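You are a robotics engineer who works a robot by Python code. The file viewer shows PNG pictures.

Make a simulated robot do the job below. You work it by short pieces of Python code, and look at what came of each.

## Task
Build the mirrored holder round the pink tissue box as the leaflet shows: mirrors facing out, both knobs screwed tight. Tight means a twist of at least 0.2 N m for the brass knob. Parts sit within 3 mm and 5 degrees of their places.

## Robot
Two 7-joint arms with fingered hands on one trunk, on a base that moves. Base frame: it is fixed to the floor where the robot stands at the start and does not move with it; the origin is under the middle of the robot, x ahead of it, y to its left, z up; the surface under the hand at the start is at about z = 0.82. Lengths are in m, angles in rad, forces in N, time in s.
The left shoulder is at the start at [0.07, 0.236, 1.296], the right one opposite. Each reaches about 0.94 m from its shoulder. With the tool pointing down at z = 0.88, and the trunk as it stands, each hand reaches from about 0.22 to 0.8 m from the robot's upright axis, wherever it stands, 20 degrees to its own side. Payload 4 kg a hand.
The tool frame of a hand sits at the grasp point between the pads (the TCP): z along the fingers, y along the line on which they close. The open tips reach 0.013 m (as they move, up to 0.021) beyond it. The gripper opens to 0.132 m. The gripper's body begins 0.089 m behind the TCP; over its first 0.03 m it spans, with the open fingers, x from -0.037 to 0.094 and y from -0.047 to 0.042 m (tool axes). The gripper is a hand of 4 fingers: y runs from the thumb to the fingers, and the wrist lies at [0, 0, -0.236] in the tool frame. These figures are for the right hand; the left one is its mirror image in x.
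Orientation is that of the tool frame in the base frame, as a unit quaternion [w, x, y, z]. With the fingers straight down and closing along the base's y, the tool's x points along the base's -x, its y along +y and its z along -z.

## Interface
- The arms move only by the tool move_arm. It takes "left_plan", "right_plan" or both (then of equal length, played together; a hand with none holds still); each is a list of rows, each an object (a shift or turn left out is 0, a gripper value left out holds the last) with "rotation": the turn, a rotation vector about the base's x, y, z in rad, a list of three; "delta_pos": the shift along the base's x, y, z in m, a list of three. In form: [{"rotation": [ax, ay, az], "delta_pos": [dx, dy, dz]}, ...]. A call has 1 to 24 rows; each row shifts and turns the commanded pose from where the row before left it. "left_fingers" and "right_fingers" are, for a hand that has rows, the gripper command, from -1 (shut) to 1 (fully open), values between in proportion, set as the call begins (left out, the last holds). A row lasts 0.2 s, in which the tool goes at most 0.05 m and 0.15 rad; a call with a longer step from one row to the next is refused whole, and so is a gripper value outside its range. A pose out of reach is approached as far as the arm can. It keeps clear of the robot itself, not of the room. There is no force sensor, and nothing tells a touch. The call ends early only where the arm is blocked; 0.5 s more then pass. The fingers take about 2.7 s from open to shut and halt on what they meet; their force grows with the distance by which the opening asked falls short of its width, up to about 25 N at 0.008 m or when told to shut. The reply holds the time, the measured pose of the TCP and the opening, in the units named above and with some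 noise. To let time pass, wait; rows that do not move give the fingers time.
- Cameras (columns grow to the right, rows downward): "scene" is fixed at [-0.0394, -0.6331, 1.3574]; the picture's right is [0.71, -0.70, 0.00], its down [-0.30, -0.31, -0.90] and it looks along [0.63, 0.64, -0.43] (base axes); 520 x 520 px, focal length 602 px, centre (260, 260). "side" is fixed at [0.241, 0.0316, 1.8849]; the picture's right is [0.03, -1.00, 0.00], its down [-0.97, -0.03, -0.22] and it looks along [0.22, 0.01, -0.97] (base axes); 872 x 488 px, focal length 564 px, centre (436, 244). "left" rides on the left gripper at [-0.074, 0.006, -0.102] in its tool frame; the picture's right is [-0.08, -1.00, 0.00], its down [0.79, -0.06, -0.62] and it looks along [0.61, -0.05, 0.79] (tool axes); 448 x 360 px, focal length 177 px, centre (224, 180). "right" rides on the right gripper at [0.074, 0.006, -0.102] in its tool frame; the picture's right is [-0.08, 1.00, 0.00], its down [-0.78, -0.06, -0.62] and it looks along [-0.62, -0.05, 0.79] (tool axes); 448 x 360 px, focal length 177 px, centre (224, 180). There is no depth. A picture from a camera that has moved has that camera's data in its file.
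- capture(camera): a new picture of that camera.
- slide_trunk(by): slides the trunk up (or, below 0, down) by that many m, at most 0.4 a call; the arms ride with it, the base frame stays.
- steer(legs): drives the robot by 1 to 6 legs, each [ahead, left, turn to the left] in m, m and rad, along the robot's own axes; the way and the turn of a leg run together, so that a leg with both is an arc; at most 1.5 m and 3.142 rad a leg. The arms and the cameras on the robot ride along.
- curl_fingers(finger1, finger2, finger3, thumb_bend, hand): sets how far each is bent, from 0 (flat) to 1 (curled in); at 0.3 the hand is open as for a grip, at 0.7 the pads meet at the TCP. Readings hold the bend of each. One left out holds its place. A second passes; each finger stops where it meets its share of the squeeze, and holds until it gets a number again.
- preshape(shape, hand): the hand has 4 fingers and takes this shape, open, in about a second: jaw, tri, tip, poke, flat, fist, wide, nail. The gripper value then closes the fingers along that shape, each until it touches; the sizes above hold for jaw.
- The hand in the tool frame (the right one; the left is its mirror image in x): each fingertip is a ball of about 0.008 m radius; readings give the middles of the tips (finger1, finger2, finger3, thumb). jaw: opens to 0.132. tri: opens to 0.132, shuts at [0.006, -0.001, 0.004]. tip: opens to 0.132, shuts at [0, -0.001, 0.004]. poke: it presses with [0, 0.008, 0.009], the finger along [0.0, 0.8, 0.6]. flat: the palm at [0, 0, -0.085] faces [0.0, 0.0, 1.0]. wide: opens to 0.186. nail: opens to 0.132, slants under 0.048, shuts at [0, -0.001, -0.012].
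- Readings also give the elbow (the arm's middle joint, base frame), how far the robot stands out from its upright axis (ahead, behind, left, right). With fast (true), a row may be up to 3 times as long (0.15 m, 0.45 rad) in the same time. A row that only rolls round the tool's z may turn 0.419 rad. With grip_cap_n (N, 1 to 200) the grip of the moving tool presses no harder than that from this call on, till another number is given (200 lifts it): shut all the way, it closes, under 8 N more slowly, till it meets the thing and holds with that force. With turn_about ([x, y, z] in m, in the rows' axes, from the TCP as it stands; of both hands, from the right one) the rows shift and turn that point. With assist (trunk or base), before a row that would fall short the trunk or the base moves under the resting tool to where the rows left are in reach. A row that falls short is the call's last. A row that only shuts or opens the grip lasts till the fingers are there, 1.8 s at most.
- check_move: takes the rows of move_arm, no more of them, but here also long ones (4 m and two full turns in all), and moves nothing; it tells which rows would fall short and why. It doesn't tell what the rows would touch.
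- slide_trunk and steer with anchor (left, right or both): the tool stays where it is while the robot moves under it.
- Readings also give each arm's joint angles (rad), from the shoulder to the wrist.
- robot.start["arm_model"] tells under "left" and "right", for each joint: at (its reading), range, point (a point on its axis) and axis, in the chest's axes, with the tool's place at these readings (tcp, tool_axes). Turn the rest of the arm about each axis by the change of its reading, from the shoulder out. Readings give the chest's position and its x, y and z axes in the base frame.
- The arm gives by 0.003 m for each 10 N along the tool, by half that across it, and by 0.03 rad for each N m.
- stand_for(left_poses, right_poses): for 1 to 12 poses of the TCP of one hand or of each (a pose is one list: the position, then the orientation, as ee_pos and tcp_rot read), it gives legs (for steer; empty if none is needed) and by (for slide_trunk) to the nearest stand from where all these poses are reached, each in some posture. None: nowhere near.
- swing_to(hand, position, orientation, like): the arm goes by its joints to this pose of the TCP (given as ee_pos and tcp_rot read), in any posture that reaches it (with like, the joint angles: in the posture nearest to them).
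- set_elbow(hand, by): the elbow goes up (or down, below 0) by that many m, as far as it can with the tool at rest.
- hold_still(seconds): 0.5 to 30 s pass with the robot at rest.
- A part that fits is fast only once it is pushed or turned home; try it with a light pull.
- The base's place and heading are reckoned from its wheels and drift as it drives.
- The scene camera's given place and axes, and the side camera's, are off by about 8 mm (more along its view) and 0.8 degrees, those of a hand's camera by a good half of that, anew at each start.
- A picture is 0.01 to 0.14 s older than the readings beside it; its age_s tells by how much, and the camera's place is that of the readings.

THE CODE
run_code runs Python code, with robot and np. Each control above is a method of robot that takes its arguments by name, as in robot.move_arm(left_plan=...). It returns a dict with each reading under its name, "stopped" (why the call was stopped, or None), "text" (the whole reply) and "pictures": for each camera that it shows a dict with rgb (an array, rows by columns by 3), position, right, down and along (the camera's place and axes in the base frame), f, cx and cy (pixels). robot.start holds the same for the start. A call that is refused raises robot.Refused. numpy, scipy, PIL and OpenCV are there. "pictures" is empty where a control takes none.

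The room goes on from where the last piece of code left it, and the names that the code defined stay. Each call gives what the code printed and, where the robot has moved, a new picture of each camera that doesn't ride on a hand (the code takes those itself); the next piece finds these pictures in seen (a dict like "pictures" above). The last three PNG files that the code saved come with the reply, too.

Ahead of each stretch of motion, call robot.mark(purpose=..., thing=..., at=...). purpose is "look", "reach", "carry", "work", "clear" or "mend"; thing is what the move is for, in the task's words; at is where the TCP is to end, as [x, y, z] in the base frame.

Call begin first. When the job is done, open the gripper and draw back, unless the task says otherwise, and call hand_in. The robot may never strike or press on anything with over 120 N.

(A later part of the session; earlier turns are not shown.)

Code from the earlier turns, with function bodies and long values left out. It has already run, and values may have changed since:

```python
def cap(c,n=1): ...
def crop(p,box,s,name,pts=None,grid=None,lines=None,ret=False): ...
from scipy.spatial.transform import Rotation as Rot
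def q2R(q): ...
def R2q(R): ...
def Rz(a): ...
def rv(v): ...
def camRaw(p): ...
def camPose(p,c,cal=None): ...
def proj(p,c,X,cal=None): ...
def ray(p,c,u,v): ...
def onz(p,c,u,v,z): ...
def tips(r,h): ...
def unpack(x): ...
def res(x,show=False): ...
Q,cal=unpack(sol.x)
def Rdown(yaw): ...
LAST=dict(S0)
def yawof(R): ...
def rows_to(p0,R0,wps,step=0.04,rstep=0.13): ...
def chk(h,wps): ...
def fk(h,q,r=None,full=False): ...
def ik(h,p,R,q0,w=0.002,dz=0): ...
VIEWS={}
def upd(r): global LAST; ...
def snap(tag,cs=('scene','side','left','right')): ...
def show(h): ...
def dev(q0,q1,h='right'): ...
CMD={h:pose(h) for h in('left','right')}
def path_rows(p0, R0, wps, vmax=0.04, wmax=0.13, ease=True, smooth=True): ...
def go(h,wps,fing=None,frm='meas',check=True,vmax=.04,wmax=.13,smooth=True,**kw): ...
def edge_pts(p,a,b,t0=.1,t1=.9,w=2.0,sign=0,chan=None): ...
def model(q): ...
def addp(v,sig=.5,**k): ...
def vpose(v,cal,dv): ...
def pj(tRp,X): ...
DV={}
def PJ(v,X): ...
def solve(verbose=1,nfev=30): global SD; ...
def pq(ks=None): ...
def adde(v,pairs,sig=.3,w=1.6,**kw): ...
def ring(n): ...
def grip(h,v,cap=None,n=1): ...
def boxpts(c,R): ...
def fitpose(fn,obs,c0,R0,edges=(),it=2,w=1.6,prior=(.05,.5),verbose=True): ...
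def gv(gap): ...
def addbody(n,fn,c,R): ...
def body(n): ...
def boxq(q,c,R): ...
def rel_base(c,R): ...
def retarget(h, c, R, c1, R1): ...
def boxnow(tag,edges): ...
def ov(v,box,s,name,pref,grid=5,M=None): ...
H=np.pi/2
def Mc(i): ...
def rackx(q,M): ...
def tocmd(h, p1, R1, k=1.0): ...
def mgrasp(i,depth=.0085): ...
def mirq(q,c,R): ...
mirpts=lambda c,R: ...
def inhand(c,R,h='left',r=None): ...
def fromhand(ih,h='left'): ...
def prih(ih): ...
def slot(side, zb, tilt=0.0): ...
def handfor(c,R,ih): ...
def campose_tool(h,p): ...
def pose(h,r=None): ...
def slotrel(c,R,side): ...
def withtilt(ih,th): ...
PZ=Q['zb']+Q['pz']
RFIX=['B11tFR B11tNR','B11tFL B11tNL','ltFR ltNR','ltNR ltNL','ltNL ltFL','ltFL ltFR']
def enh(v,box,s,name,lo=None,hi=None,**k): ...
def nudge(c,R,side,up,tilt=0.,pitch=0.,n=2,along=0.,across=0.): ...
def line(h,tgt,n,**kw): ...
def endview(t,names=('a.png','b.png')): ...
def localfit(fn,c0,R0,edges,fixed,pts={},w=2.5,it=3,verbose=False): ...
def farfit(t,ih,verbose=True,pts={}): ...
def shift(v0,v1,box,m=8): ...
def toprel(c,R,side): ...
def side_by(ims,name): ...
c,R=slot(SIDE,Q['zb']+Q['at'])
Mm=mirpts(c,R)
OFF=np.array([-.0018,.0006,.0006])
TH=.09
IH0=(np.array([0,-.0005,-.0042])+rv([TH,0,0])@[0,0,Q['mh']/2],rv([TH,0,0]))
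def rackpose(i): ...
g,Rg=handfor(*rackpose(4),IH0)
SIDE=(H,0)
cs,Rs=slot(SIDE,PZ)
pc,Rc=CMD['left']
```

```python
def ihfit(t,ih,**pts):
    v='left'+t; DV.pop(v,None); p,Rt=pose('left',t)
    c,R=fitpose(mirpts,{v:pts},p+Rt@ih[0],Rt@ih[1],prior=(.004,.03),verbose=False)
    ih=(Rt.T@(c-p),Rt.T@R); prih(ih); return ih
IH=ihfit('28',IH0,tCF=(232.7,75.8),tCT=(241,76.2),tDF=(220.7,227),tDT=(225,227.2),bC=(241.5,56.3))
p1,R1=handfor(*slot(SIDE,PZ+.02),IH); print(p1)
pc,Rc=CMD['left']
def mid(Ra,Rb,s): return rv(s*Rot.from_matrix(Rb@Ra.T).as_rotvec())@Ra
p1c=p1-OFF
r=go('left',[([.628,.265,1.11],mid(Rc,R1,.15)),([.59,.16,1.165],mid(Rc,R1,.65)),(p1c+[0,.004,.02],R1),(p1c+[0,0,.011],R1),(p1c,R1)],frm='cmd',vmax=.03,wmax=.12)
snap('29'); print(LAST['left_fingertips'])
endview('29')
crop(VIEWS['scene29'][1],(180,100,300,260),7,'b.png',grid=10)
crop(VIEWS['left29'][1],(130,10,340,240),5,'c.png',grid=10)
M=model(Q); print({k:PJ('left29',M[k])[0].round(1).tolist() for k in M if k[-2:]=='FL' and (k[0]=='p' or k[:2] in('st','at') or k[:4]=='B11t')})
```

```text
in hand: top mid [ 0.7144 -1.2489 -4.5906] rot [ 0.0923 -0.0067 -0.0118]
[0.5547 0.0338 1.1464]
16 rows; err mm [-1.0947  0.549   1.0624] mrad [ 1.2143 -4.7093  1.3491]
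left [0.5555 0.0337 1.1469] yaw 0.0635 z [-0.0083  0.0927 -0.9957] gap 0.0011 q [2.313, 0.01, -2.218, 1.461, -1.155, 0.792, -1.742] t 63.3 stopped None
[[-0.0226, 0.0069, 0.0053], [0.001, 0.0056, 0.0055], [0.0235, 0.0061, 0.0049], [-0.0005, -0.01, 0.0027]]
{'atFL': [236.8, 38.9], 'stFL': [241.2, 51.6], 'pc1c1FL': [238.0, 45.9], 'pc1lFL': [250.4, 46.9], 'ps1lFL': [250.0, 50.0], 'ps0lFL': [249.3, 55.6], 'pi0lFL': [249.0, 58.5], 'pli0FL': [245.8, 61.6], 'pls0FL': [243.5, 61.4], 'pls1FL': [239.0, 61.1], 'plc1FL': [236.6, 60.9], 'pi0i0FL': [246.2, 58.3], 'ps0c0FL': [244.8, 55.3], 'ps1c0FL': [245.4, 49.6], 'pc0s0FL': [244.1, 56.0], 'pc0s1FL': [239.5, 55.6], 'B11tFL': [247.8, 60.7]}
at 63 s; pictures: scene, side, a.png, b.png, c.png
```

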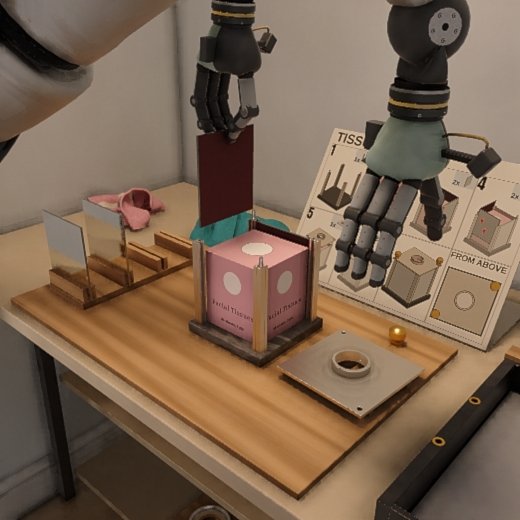

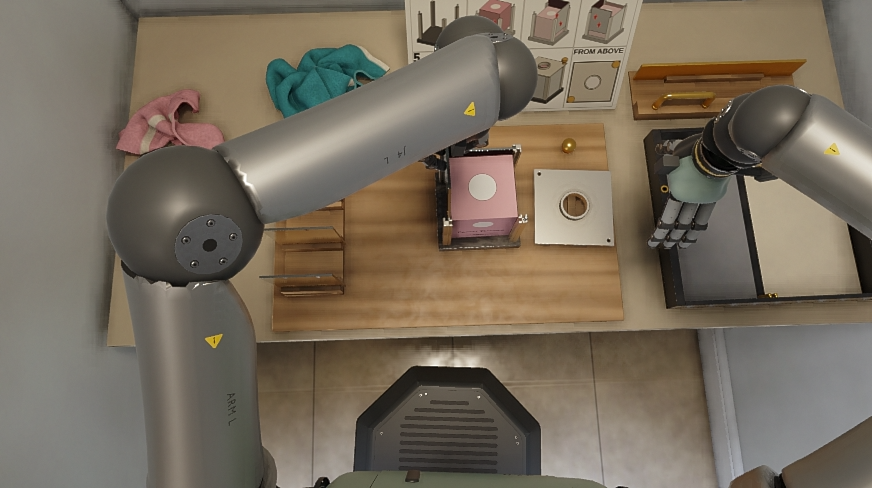

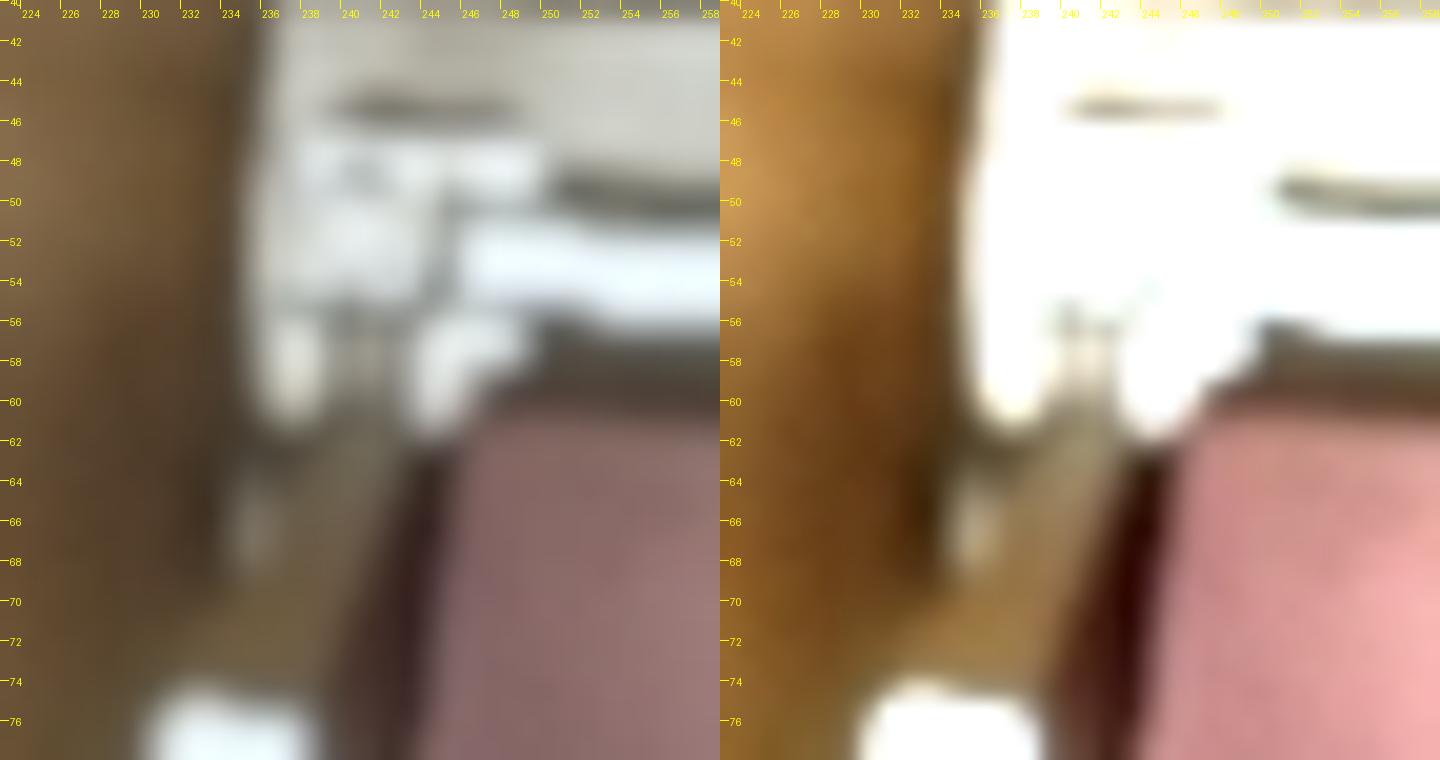

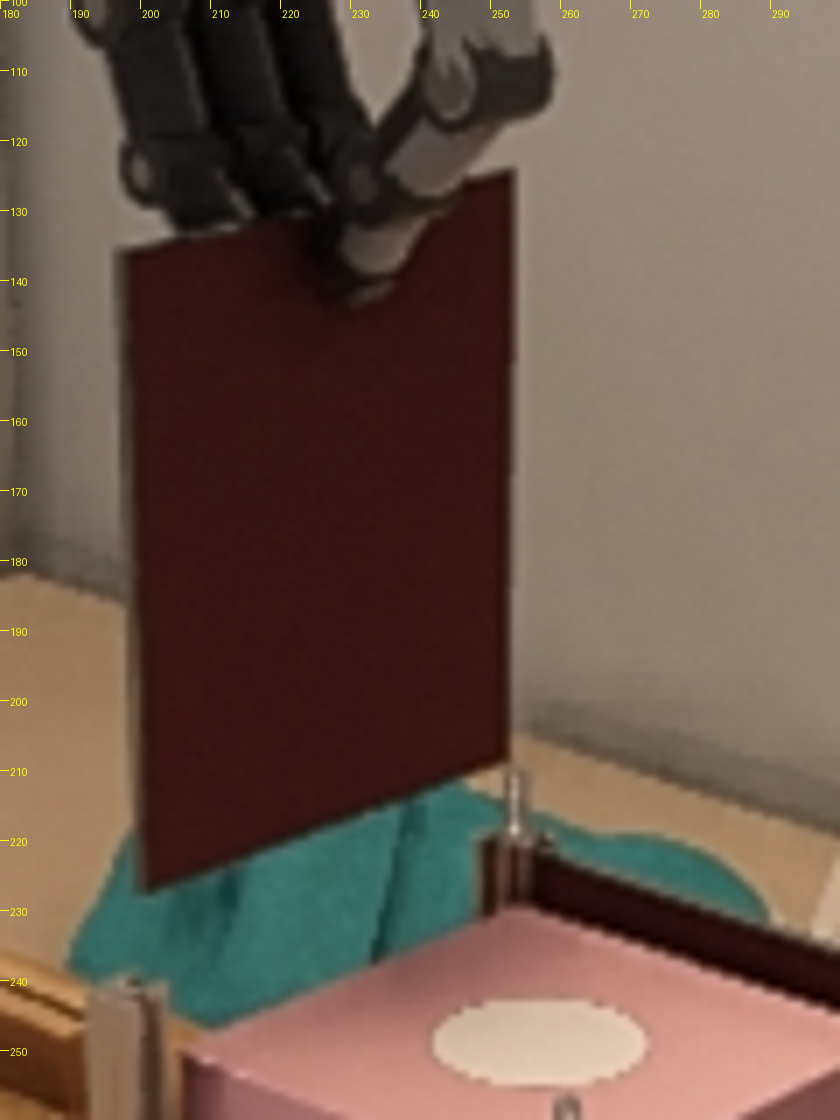

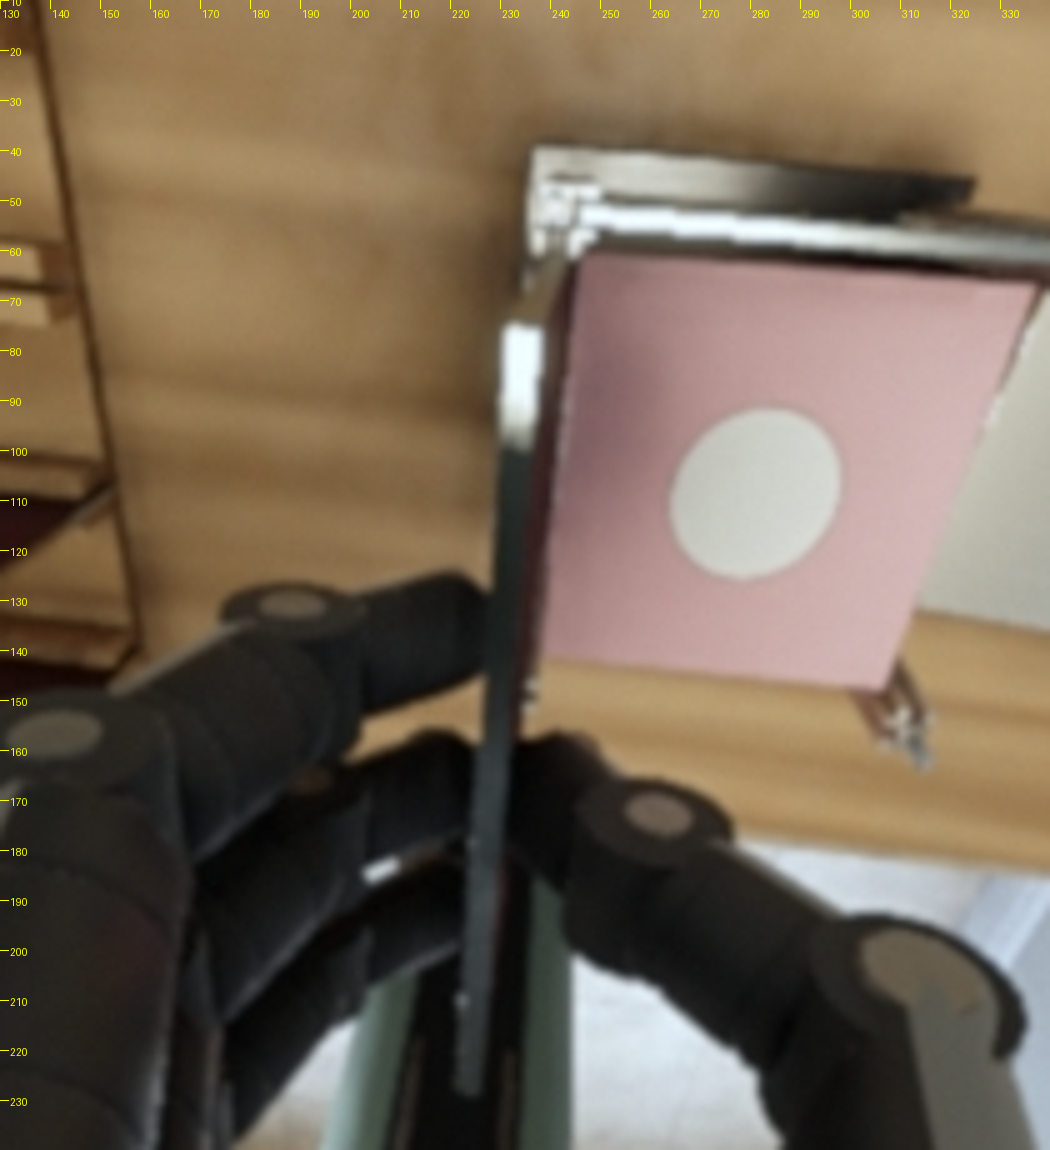

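```python
def leftfit(t,ih,verbose=True,pts={}):
    return localfit(mirpts,*fromhand(ih),{'left'+t:['tCF tDF .05 .25','tCT tDT .02 .12','tCF tCT .2 .8'],'scene'+t:['tCT bCT .1 .85','bCT bDT .15 .85','tDT bDT .1 .85','tCT tDT .02 .15','tDT tCT .03 .15'],'right'+t:['tCT bCT .1 .6','tDT bDT .1 .8','bCT bDT .15 .85']},
     {'left'+t:['B11tFL B11tFR .1 .9','B11tFR B11tNR .1 .9','B11tNL B11tNR .1 .9','atFL atFR .1 .9','B11tFL B11tNL .05 .8'],'right'+t:RFIX},verbose=verbose,pts=pts)
pts={'left29':dict(pc1lFL=(250.4,46.8),ps0lFL=(249.7,55.7),pi0lFL=(249.3,58.6),pli0FL=(245.8,61.8),pls0FL=(243,61.6),pls1FL=(239,61.3),plc1FL=(236,61),B11tFL=(246.8,60.3),stNR=(314.7,162.3,.6),tCF=(230.2,74.5,.3),tCT=(238.6,75.1,.3),tDF=(221.2,229),tDT=(226,229.2),bCT=(244.7,58.7,1.)),
 'scene29':dict(tCT=(253.6,124.2),bCT=(252.8,208.7),bDT=(200.7,227.7),tDT=(197.7,136))}
c,R=leftfit('29',IH,pts=pts); slotrel(c,R,SIDE); toprel(c,R,SIDE); IH=inhand(c,R); prih(IH); print(DV['left29'],DV['right29'])
Mm=mirpts(c,R); print({k:PJ('left29',Mm[k])[0].round(1).tolist() for k in Mm})
crop(VIEWS['right29'][1],(170,240,270,345),10,'a.png',grid=10,pts=PJ('right29',[Mm[k] for k in('bCT','bDT','tDT','tCT')]))
```

```text
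left29 {'pc1lFL': [-0.0, 0.1], 'ps0lFL': [-0.4, -0.1], 'pi0lFL': [-0.4, -0.2], 'pli0FL': [-0.1, -0.2], 'pls0FL': [0.4, -0.2], 'pls1FL': [-0.0, -0.3], 'plc1FL': [0.6, -0.2], 'B11tFL': [0.9, 0.3], 'stNR': [0.6, 0.4], 'tCF': [0.3, 0.2], 'tCT': [0.2, 0.2], 'tDF': [0.2, -0.2], 'tDT': [-0.1, 0.1], 'bCT': [-1.2, 1.3]}
scene29 {'tCT': [0.2, -0.5], 'bCT': [-0.1, 0.0], 'bDT': [-0.6, 0.3], 'tDT': [0.0, -0.2]}
   left29 tCF tDF [-0.6 -0.6 -0.8]
   left29 tCT tDT [-0.   0.1]
   left29 tCF tCT [0.1 0.4]
   scene29 tCT bCT [-0.1 -0.1  0.1  0.2  0.1  0.1]
   scene29 bCT bDT [-0.  -0.  -0.1]
   scene29 tDT bDT [ 1.1 -0.2  0.   1.2 -0.2]
   scene29 tCT tDT [-0.2 -0.5]
   scene29 tDT tCT [-0.1 -0.1]
   right29 tCT bCT [0.9 0.9]
   right29 tDT bDT [-0.1 -0.4 -0.4 -0.6]
   right29 bCT bDT [0.3 0.3 0.3]
   left29 B11tFL B11tFR [-0.1 -0.2 -0.5 -0.5 -0.5 -0.3]
   left29 B11tFR B11tNR [-0.7  0.4  0.1]
   left29 B11tNL B11tNR [-0.3 -0.2 -0.1  0.1  0.2]
   left29 atFL atFR [ 0.4  0.3  0.4  0.8 -0.5 -0.5]
   right29 B11tFR B11tNR [-0.3 -0.2 -0.3 -0.3]
   right29 B11tFL B11tNL [-0.   0.   0.1]
   right29 ltFR ltNR [-0.2 -0.2 -0.1 -0.1 -0.  -0.1]
   right29 ltNR ltNL [ 0.1  0.1 -0.1 -0.1  0. ]
   right29 ltNL ltFL [-0.  -0.1 -0.  -0.1 -0. ]
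   right29 ltFL ltFR [ 0.1 -0.  -0.  -0.1 -0.1]
bC along 1.99 across -0.60 up 20.04 | bD along 1.95 across -2.65 up 22.52 | rot [ 0.0132  0.0206 -0.0173]
tC along -0.84 across 1.24 up 157.97 | tD along -0.89 across -0.81 up 160.45
in hand: top mid [ 0.5351 -0.8521 -5.3366] rot [ 0.1065  0.0194 -0.0265]
[-0.0001  0.0002  0.0001 -0.0012 -0.0003 -0.0013] [-0.      0.0001 -0.0003 -0.0006  0.0004 -0.0004]
{'tCF': [230.5, 74.7], 'tCT': [238.8, 75.3], 'tC': [234.6, 75.0], 'tDF': [221.4, 228.8], 'tDT': [225.9, 229.3], 'tD': [223.6, 229.0], 'bCF': [239.9, 59.8], 'bCT': [243.5, 60.0], 'bC': [241.7, 59.9], 'bDF': [232.0, 154.8], 'bDT': [234.6, 155.0], 'bD': [233.3, 154.9]}
at 63 s; pictures: a.png
```

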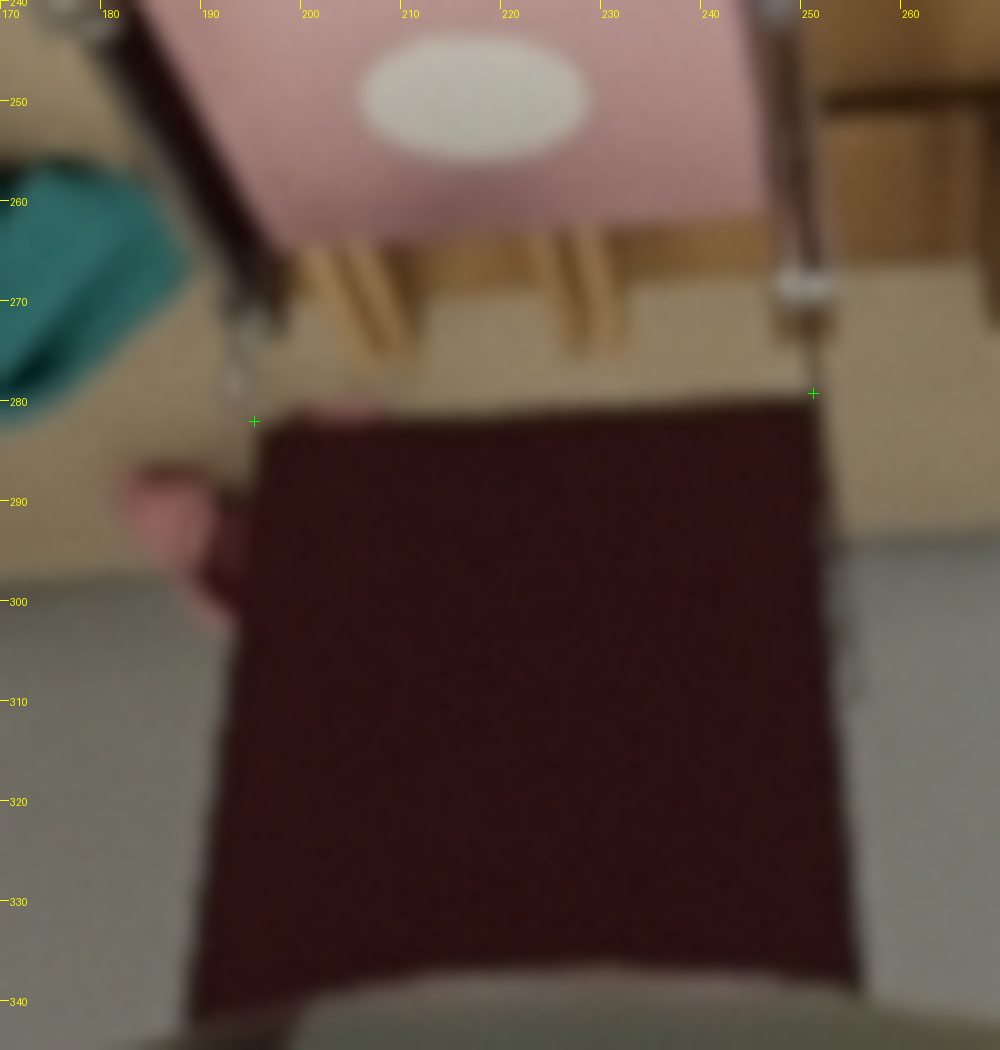

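```python
def corr_down(tgt,fr=(.75,1,1,1),zf=(.15,.45,.8,1)):
    p0,R0=CMD['left']; p1,R1=tgt; d=p1-p0; a=Rot.from_matrix(R1@R0.T).as_rotvec(); print('move mm',1e3*d,'mrad',1e3*a)
    df=np.diff(np.r_[0,fr]); dz=np.diff(np.r_[0,zf])
    rows=[dict(delta_pos=[d[0]*f,d[1]*f,d[2]*z],rotation=(a*f).tolist()) for f,z in zip(df,dz)]
    r=upd(robot.move_arm(left_plan=rows)); CMD['left']=(p1,R1); show('left'); return r
corr_down(nudge(c,R,SIDE,.007,tilt=.004,pitch=.008))
snap('30'); endview('30')
crop(VIEWS['left30'][1],(205,125,325,240),9,'b.png',grid=5)
M=model(Q); print({k:PJ('left30',M[k])[0].round(1).tolist() for k in M if k[-2:]=='FL' and (k[0]=='p' or k[:2] in('st','at') or k[:4]=='B11t')})
c,R=leftfit('30',IH,verbose=False); slotrel(c,R,SIDE); Mm=mirpts(c,R); print({k:PJ('left30',Mm[k])[0].round(1).tolist() for k in Mm})
```

```text
move mm [  0.3      0.3966 -14.2226] mrad [ 10.0137 -11.9707 -17.2677]
left [0.5556 0.034  1.1327] yaw 0.0474 z [-0.0011  0.1001 -0.995 ] gap 0.0011 q [2.293, 0.014, -2.218, 1.482, -1.14, 0.756, -1.735] t 64.6 stopped None
{'atFL': [236.9, 40.4], 'stFL': [240.9, 53.3], 'pc1c1FL': [237.6, 47.4], 'pc1lFL': [250.7, 48.2], 'ps1lFL': [250.3, 51.4], 'ps0lFL': [249.7, 57.3], 'pi0lFL': [249.3, 60.4], 'pli0FL': [246.0, 63.7], 'pls0FL': [243.6, 63.5], 'pls1FL': [238.9, 63.2], 'plc1FL': [236.4, 63.1], 'pi0i0FL': [246.4, 60.2], 'ps0c0FL': [244.8, 57.0], 'ps1c0FL': [245.4, 51.1], 'pc0s0FL': [244.1, 57.8], 'pc0s1FL': [239.3, 57.5], 'B11tFL': [248.1, 62.7]}
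bC along 2.64 across 0.34 up 6.51 | bD along 2.60 across -0.56 up 9.31 | rot [-0.0011  0.0235 -0.0075]
{'tCF': [230.6, 75.0], 'tCT': [238.9, 75.5], 'tC': [234.7, 75.3], 'tDF': [222.1, 230.6], 'tDT': [226.6, 231.1], 'tD': [224.4, 230.9], 'bCF': [239.1, 61.1], 'bCT': [242.7, 61.3], 'bC': [240.9, 61.2], 'bDF': [231.8, 156.1], 'bDT': [234.5, 156.3], 'bD': [233.2, 156.2]}
at 65 s; pictures: scene, side, a.png, b.png
```

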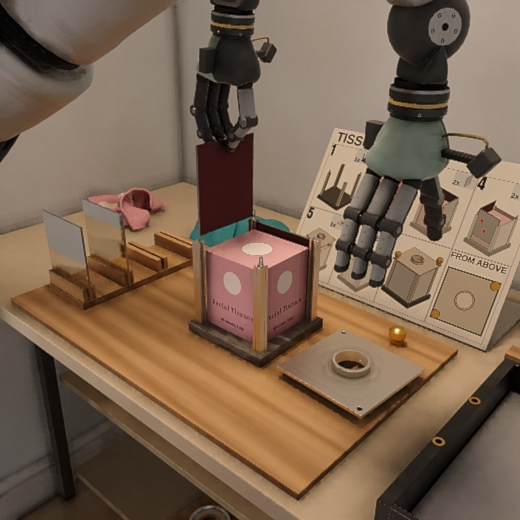

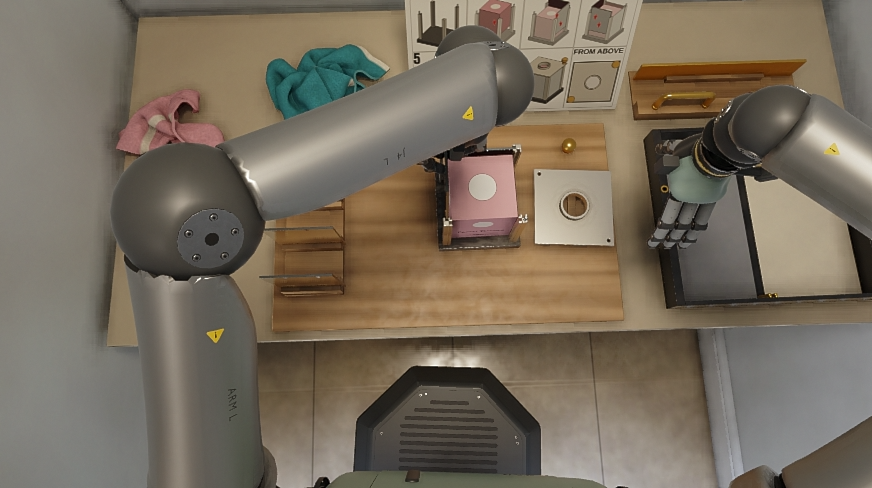

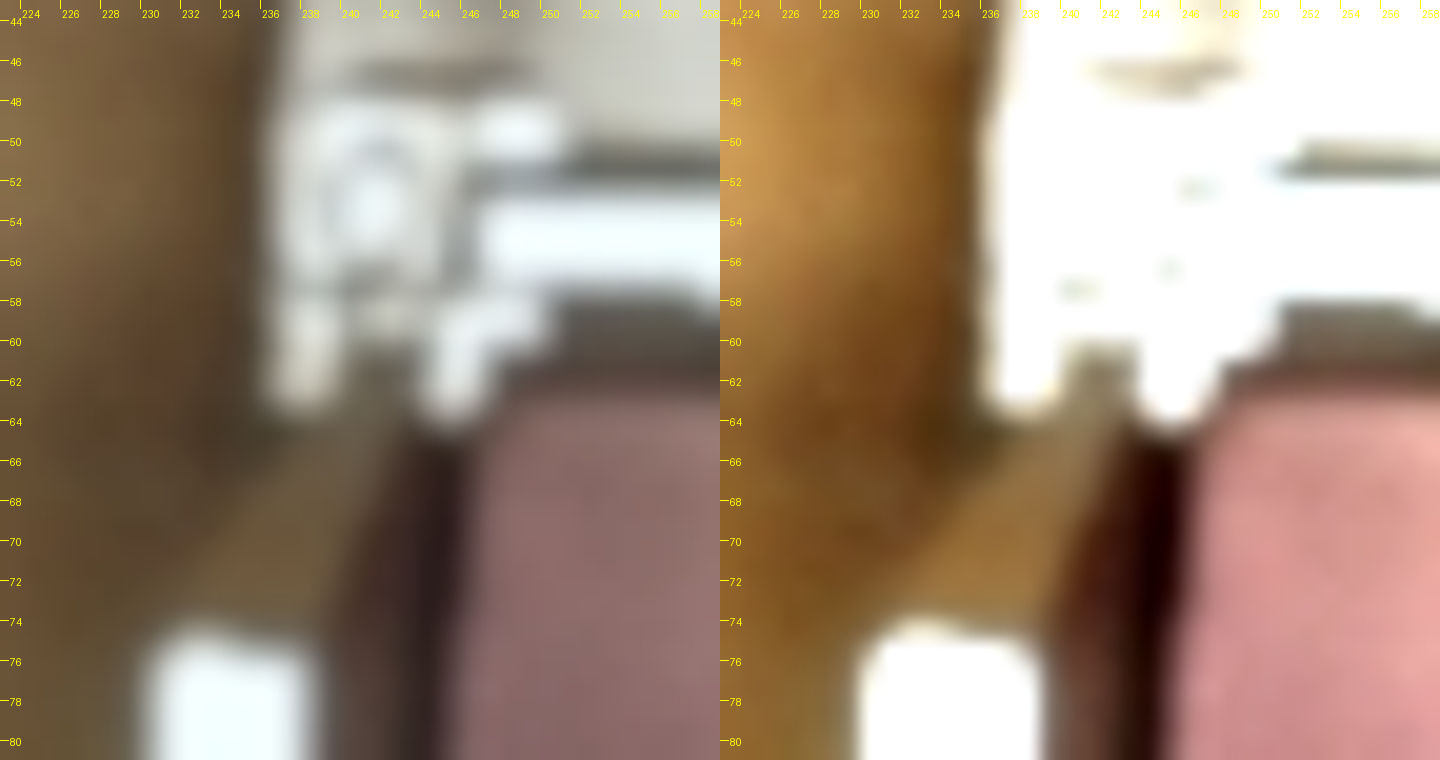

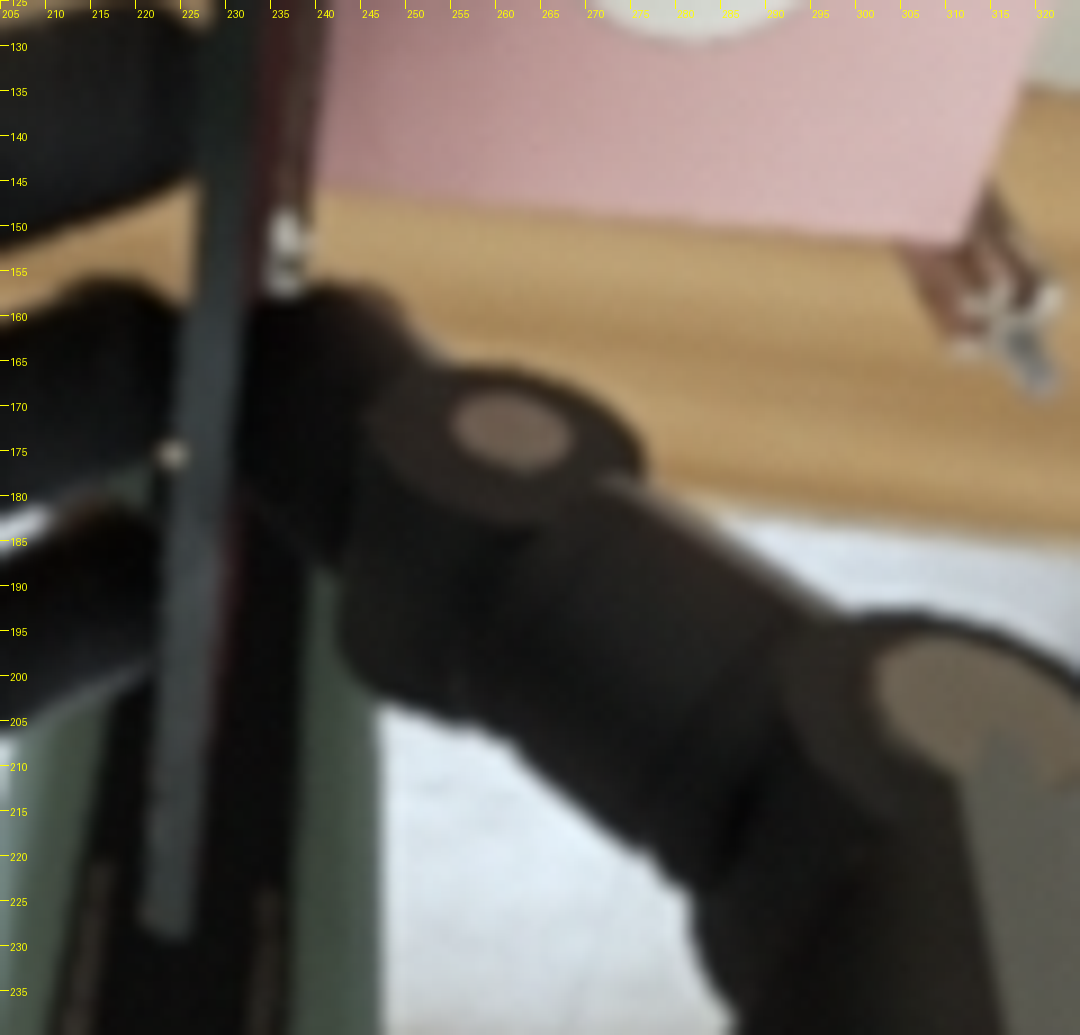

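```python
def leftfit(t,ih,verbose=True,pts={}):
    return localfit(mirpts,*fromhand(ih),{'left'+t:['tCF tDF .02 .14','tCT tDT .02 .12','tCF tCT .2 .8','tCF tDF .8 .97','tCT tDT .85 .97','bCT tCT .3 .9'],'scene'+t:['tCT bCT .1 .85','bCT bDT .15 .85','tDT bDT .1 .85 1','tCT tDT .02 .15','tDT tCT .03 .15'],'right'+t:['tCT bCT .1 .6','tDT bDT .1 .8','bCT bDT .15 .85']},
     {'left'+t:['B11tFL B11tFR .1 .9','B11tFR B11tNR .1 .9','B11tNL B11tNR .1 .9','atFL atFR .1 .9','B11tFL B11tNL .05 .8'],'right'+t:RFIX},verbose=verbose,pts=pts)
pts={'left30':dict(pc1lFL=(251.5,48.3),ps0lFL=(250.7,57.7),pi0lFL=(250.3,60.7),pli0FL=(247,64.2),pls0FL=(244,64),pls1FL=(239.8,63.6),plc1FL=(236.7,63.4),B11tFL=(248,62.6),stFL=(241.7,53.4),stNR=(320.3,167,.6),tCF=(230.2,74.7,.3),tCT=(238.6,75.3,.3),tD=(223.3,229),bCF=(240.3,60.3,.25),bCT=(244,60.4,.25))}
c,R=leftfit('30',IH,pts=pts); slotrel(c,R,SIDE); toprel(c,R,SIDE); IH=inhand(c,R); prih(IH); print(DV['left30'],DV['right30'])
M=model(Q);Mm=mirpts(c,R)
crop(VIEWS['left30'][1],(220,135,250,165),26,'a.png',grid=2,pts=PJ('left30',[M[k+'NL'] for k in('pli0','pls0','pi0l','ps0l','ps1l','pc1l')]+[Mm['bDT']]))
```

```text
left30 {'pc1lFL': [-0.1, 0.0], 'ps0lFL': [-0.3, -0.3], 'pi0lFL': [-0.3, -0.3], 'pli0FL': [-0.3, -0.5], 'pls0FL': [0.3, -0.4], 'pls1FL': [-0.2, -0.3], 'plc1FL': [0.4, -0.3], 'B11tFL': [0.8, 0.1], 'stFL': [-0.0, 0.0], 'stNR': [0.6, 0.8], 'tCF': [0.4, 0.1], 'tCT': [0.2, 0.1], 'tD': [0.2, 0.2], 'bCF': [0.0, -0.0], 'bCT': [-0.0, 0.1]}
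   left30 tCF tDF [-0.5 -0.5]
   left30 tCT tDT [-0.   0.1]
   left30 tCF tCT [-0.   0.3]
   left30 tCF tDF [0.3 0.6]
   left30 tCT tDT [-0.4 -0.4]
   left30 bCT tCT [-0.4 -0.1]
   scene30 tCT bCT [0.5 0.4 0.4 0.3 0.2 0. ]
   scene30 bCT bDT [ 0.  -0.  -0.1]
   scene30 tDT bDT [-0.1 -0.  -0.5 -0.2 -0.4]
   scene30 tCT tDT [-0.2 -0.5]
   scene30 tDT tCT [-0.1 -0.2]
   right30 tCT bCT [1.  1.  0.8]
   right30 tDT bDT [-0.1 -0.4 -0.5 -0.7 -0.9]
   right30 bCT bDT [0.5 0.4 0.2]
   left30 B11tFL B11tFR [-0.3 -0.4 -0.5 -0.7 -0.6 -0.5]
   left30 B11tFR B11tNR [-0.3  0.  -0.1 -0.3]
   left30 B11tNL B11tNR [-0.4 -0.3 -0.1 -0.   0.1]
   left30 atFL atFR [ 0.5  0.4  0.4 -1.1 -0.5 -0.4]
   left30 B11tFL B11tNL [1.]
   right30 B11tFR B11tNR [-0.3 -0.2 -0.3 -0.3]
   right30 B11tFL B11tNL [0.  0.  0.1]
   right30 ltFR ltNR [-0.3 -0.2 -0.1 -0.1 -0.1 -0.1]
   right30 ltNR ltNL [ 0.   0.1 -0.1 -0.1  0. ]
   right30 ltNL ltFL [ 0.  -0.1 -0.1 -0.1 -0. ]
   right30 ltFL ltFR [-0.  -0.   0.  -0.1 -0.1]
bC along 1.30 across -0.03 up 6.48 | bD along 1.28 across -0.09 up 8.66 | rot [ 0.009   0.0182 -0.0006]
tC along -1.22 across 1.22 up 144.43 | tD along -1.24 across 1.16 up 146.61
in hand: top mid [ 0.3341 -0.0645 -5.794 ] rot [ 0.1095  0.0231 -0.0264]
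[ 0.0002  0.0009  0.0007 -0.0003  0.0011 -0.0009] [ 0.0001  0.0002 -0.0003 -0.0006  0.0005 -0.0005]
at 65 s; pictures: a.png
```

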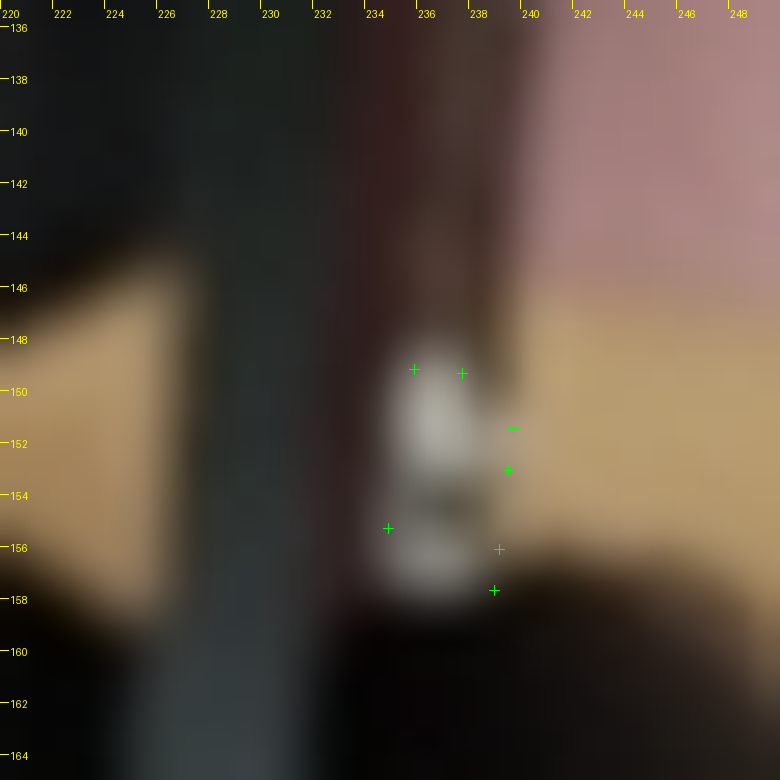

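```python
corr_down(nudge(c,R,SIDE,.0022,tilt=.008,pitch=.012),fr=(.8,1,1),zf=(.25,.65,1))
snap('31'); endview('31')
s=shift('left30','left31',(236,44,254,58)); print(s,shift('left30','left31',(228,70,242,82)))
```

```text
move mm [ 0.4676 -0.0474 -5.3562] mrad [ 1.4893 -6.1365 -0.5661]
left [0.5566 0.0346 1.1275] yaw 0.048 z [ 0.0105  0.1028 -0.9946] gap 0.0008 q [2.285, 0.017, -2.213, 1.496, -1.133, 0.73, -1.719] t 65.5 stopped None
[-0.584   2.0634] [ 1.4584 -0.0593]
at 66 s; pictures: scene, side, a.png
```

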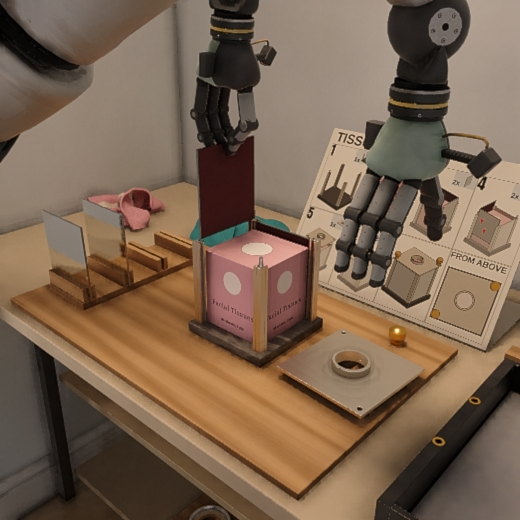

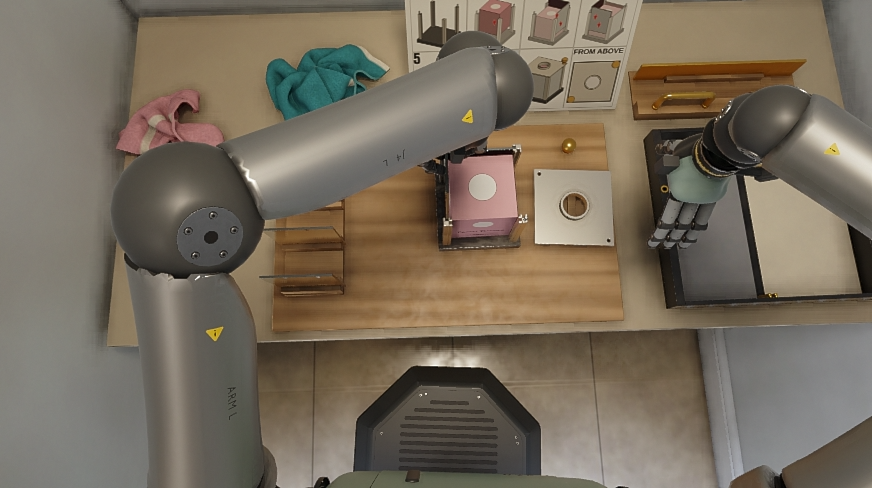

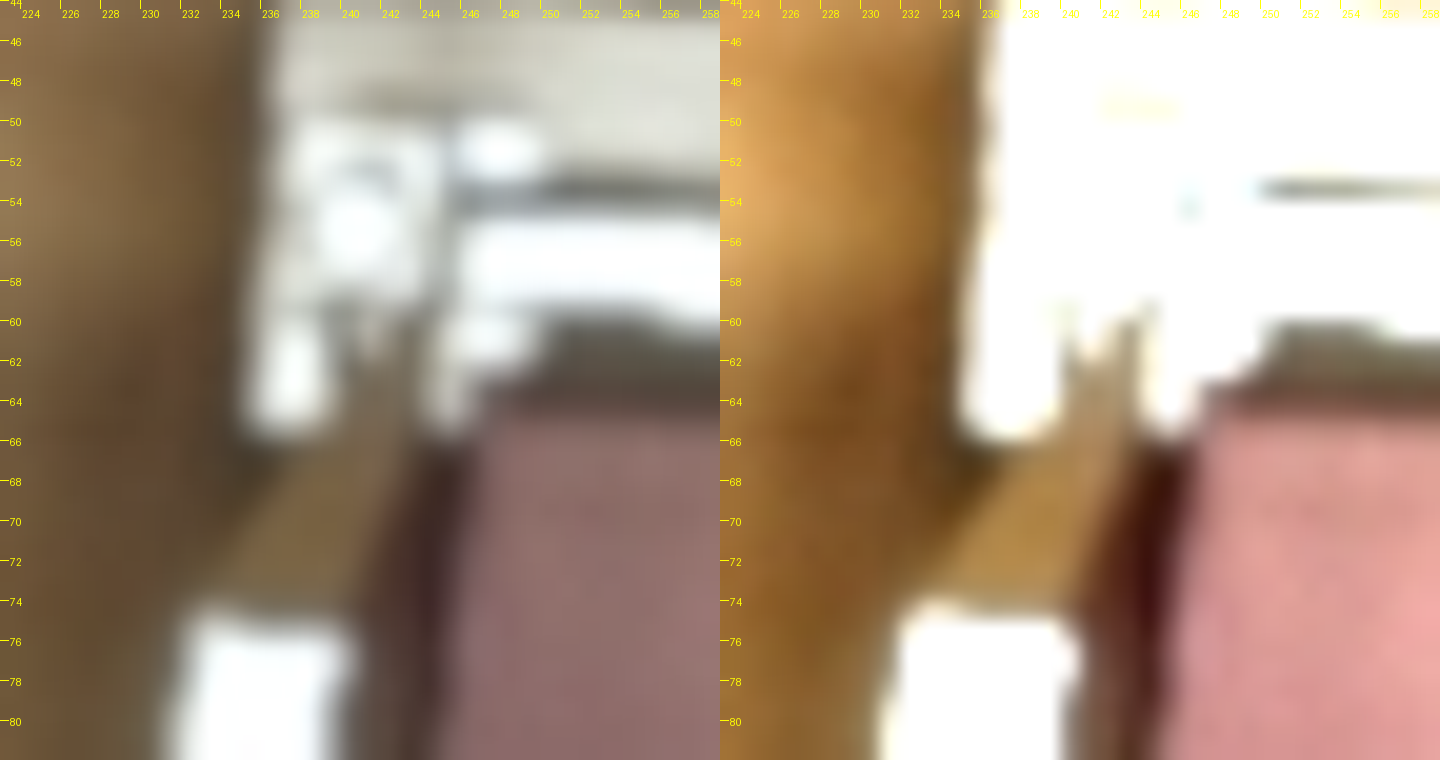

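```python
print(LAST['left_fingertips'])
print('tD',shift('left30','left31',(217,215,231,236)),'NR',shift('left30','left31',(300,145,325,172)))
pts={'left31':dict(pc1lFL=(250.6,50.3),ps0lFL=(250,59.7),pi0lFL=(249.6,62.8),pli0FL=(246.3,66),pls1FL=(239.1,65.7),plc1FL=(235.7,65.6),B11tFL=(247.3,64.8),stFL=(241,55.5),tCF=(231.8,74.7,.3),tCT=(240.3,75.3,.3),bCF=(242,60,.3),bCT=(245.6,60.2,.4))}
c,R=leftfit('31',IH,pts=pts); slotrel(c,R,SIDE); toprel(c,R,SIDE); IH=inhand(c,R); prih(IH); print(DV['left31'],DV['right31'])
M=model(Q);Mm=mirpts(c,R)
side_by([crop(VIEWS['left31'][1],(220,135,250,165),26,None,grid=2,pts=PJ('left31',[M[k+'NL'] for k in('pli0','pls0','pi0l','ps0l','ps1l','pc1l')]+[Mm['bDT']]),ret=True),crop(VIEWS['left31'][1],(210,205,240,235),26,None,grid=2,pts=PJ('left31',[Mm['tDT'],Mm['tDF']]),ret=True)],'a.png')
```

```text
[[-0.0226, 0.0069, 0.0053], [0.001, 0.0056, 0.0055], [0.0235, 0.0061, 0.0049], [-0.0005, -0.01, 0.0027]]
tD [-0.6945 -0.2459] NR [0.3859 2.9273]
left31 {'pc1lFL': [0.2, 0.1], 'ps0lFL': [-0.2, -0.2], 'pi0lFL': [-0.1, -0.2], 'pli0FL': [-0.2, -0.1], 'pls1FL': [-0.2, -0.3], 'plc1FL': [0.7, -0.3], 'B11tFL': [1.0, 0.1], 'stFL': [-0.0, -0.1], 'tCF': [0.2, 0.1], 'tCT': [-0.0, 0.2], 'bCF': [-0.1, 0.0], 'bCT': [-0.1, 0.1]}
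   left31 tCF tDF [-0.3 -0.5]
   left31 tCT tDT [0.1 0.1]
   left31 tCF tCT [0.2 0.3]
   left31 tCF tDF [0.7 0.9]
   left31 tCT tDT [-0.4 -0.3]
   left31 bCT tCT [ 0.  -0.1]
   scene31 tCT bCT [0.5 0.5 0.3 0.3 0.2 0.2]
   scene31 bCT bDT [ 0. -0.  0. -0.]
   scene31 tDT bDT [-0.1 -0.4 -0.3 -0.3 -0.2  0.2]
   scene31 tCT tDT [-0.1 -0.5]
   scene31 tDT tCT [ 0.  -0.1]
   right31 tCT bCT [0.7 1.  0.9 0.9]
   right31 tDT bDT [-0.3 -0.5 -0.5 -0.7 -0.8]
   right31 bCT bDT [0.3 0.2 0.2]
   left31 B11tFL B11tFR [-0.1 -0.2 -0.5 -0.5 -0.5 -0.4]
   left31 B11tFR B11tNR [-0.6  0.6  0.3  0.2  0.1]
   left31 B11tNL B11tNR [-0.2 -0.2 -0.1 -0.   0.1]
   left31 atFL atFR [ 0.5  0.3  0.6 -1.  -0.5 -0.2]
   right31 B11tFR B11tNR [-0.3 -0.2 -0.3 -0.3]
   right31 B11tFL B11tNL [0.2 0.1 0. ]
   right31 ltFR ltNR [-0.3 -0.2 -0.2 -0.1 -0.1 -0.1]
   right31 ltNR ltNL [ 0.   0.1 -0.1 -0.1  0.1]
   right31 ltNL ltFL [-0.  -0.1 -0.  -0.  -0.1]
   right31 ltFL ltFR [ 0.1  0.   0.  -0.  -0.1]
bC along -0.74 across -2.17 up 2.42 | bD along -0.74 across -0.81 up 2.96 | rot [0.0153 0.0047 0.0114]
tC along -1.39 across -0.07 up 140.37 | tD along -1.40 across 1.30 up 140.92
in hand: top mid [ 1.1079 -1.1593 -6.1983] rot [ 0.1176  0.0206 -0.0151]
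[-0.0007 -0.0002  0.0006 -0.0016  0.0011 -0.0016] [ 0.0001  0.0001 -0.0003 -0.0005  0.0007 -0.0008]
at 66 s; pictures: a.png
```

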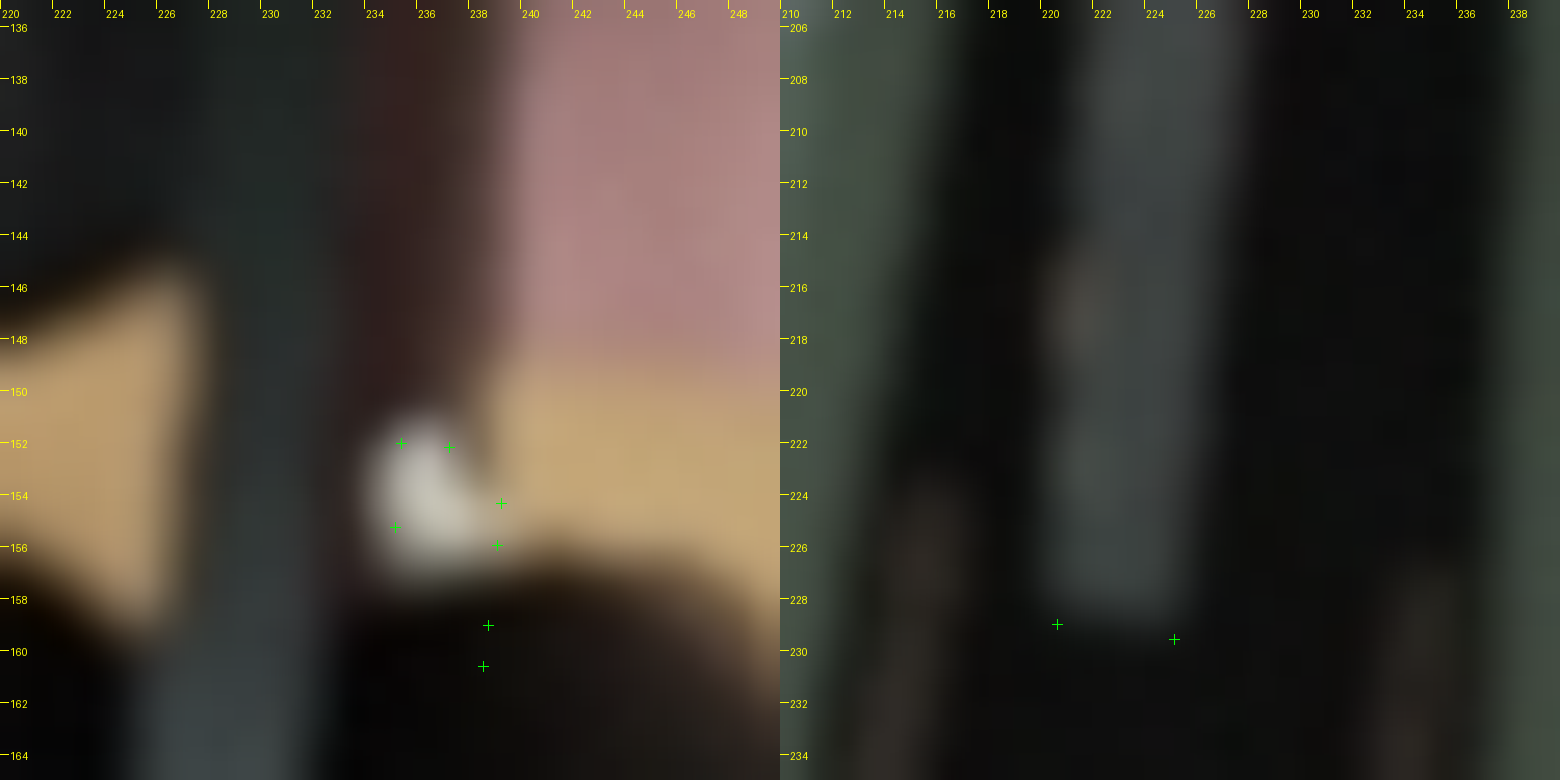

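```python
corr_down(nudge(c,R,SIDE,.0018,tilt=.012,pitch=.008),fr=(.8,1,1),zf=(.0,.5,1))
snap('32'); endview('32')
print(shift('left31','left32',(236,46,254,59)),shift('left31','left32',(228,70,242,82)),shift('left31','left32',(217,215,231,236)))
crop(VIEWS['left32'][1],(220,135,250,165),26,'b.png',grid=2)
```

```text
move mm [-0.4107  1.0455 -0.8841] mrad [ 3.0768  3.6401 11.3561]
left [0.556  0.0334 1.1272] yaw 0.057 z [ 0.008   0.1038 -0.9946] gap 0.0008 q [2.283, 0.019, -2.213, 1.497, -1.134, 0.728, -1.712] t 66.4 stopped None
[ 1.6705 -0.4855] [0.0885 0.0465] [-0.1164  0.2819]
at 66 s; pictures: scene, side, a.png, b.png
```

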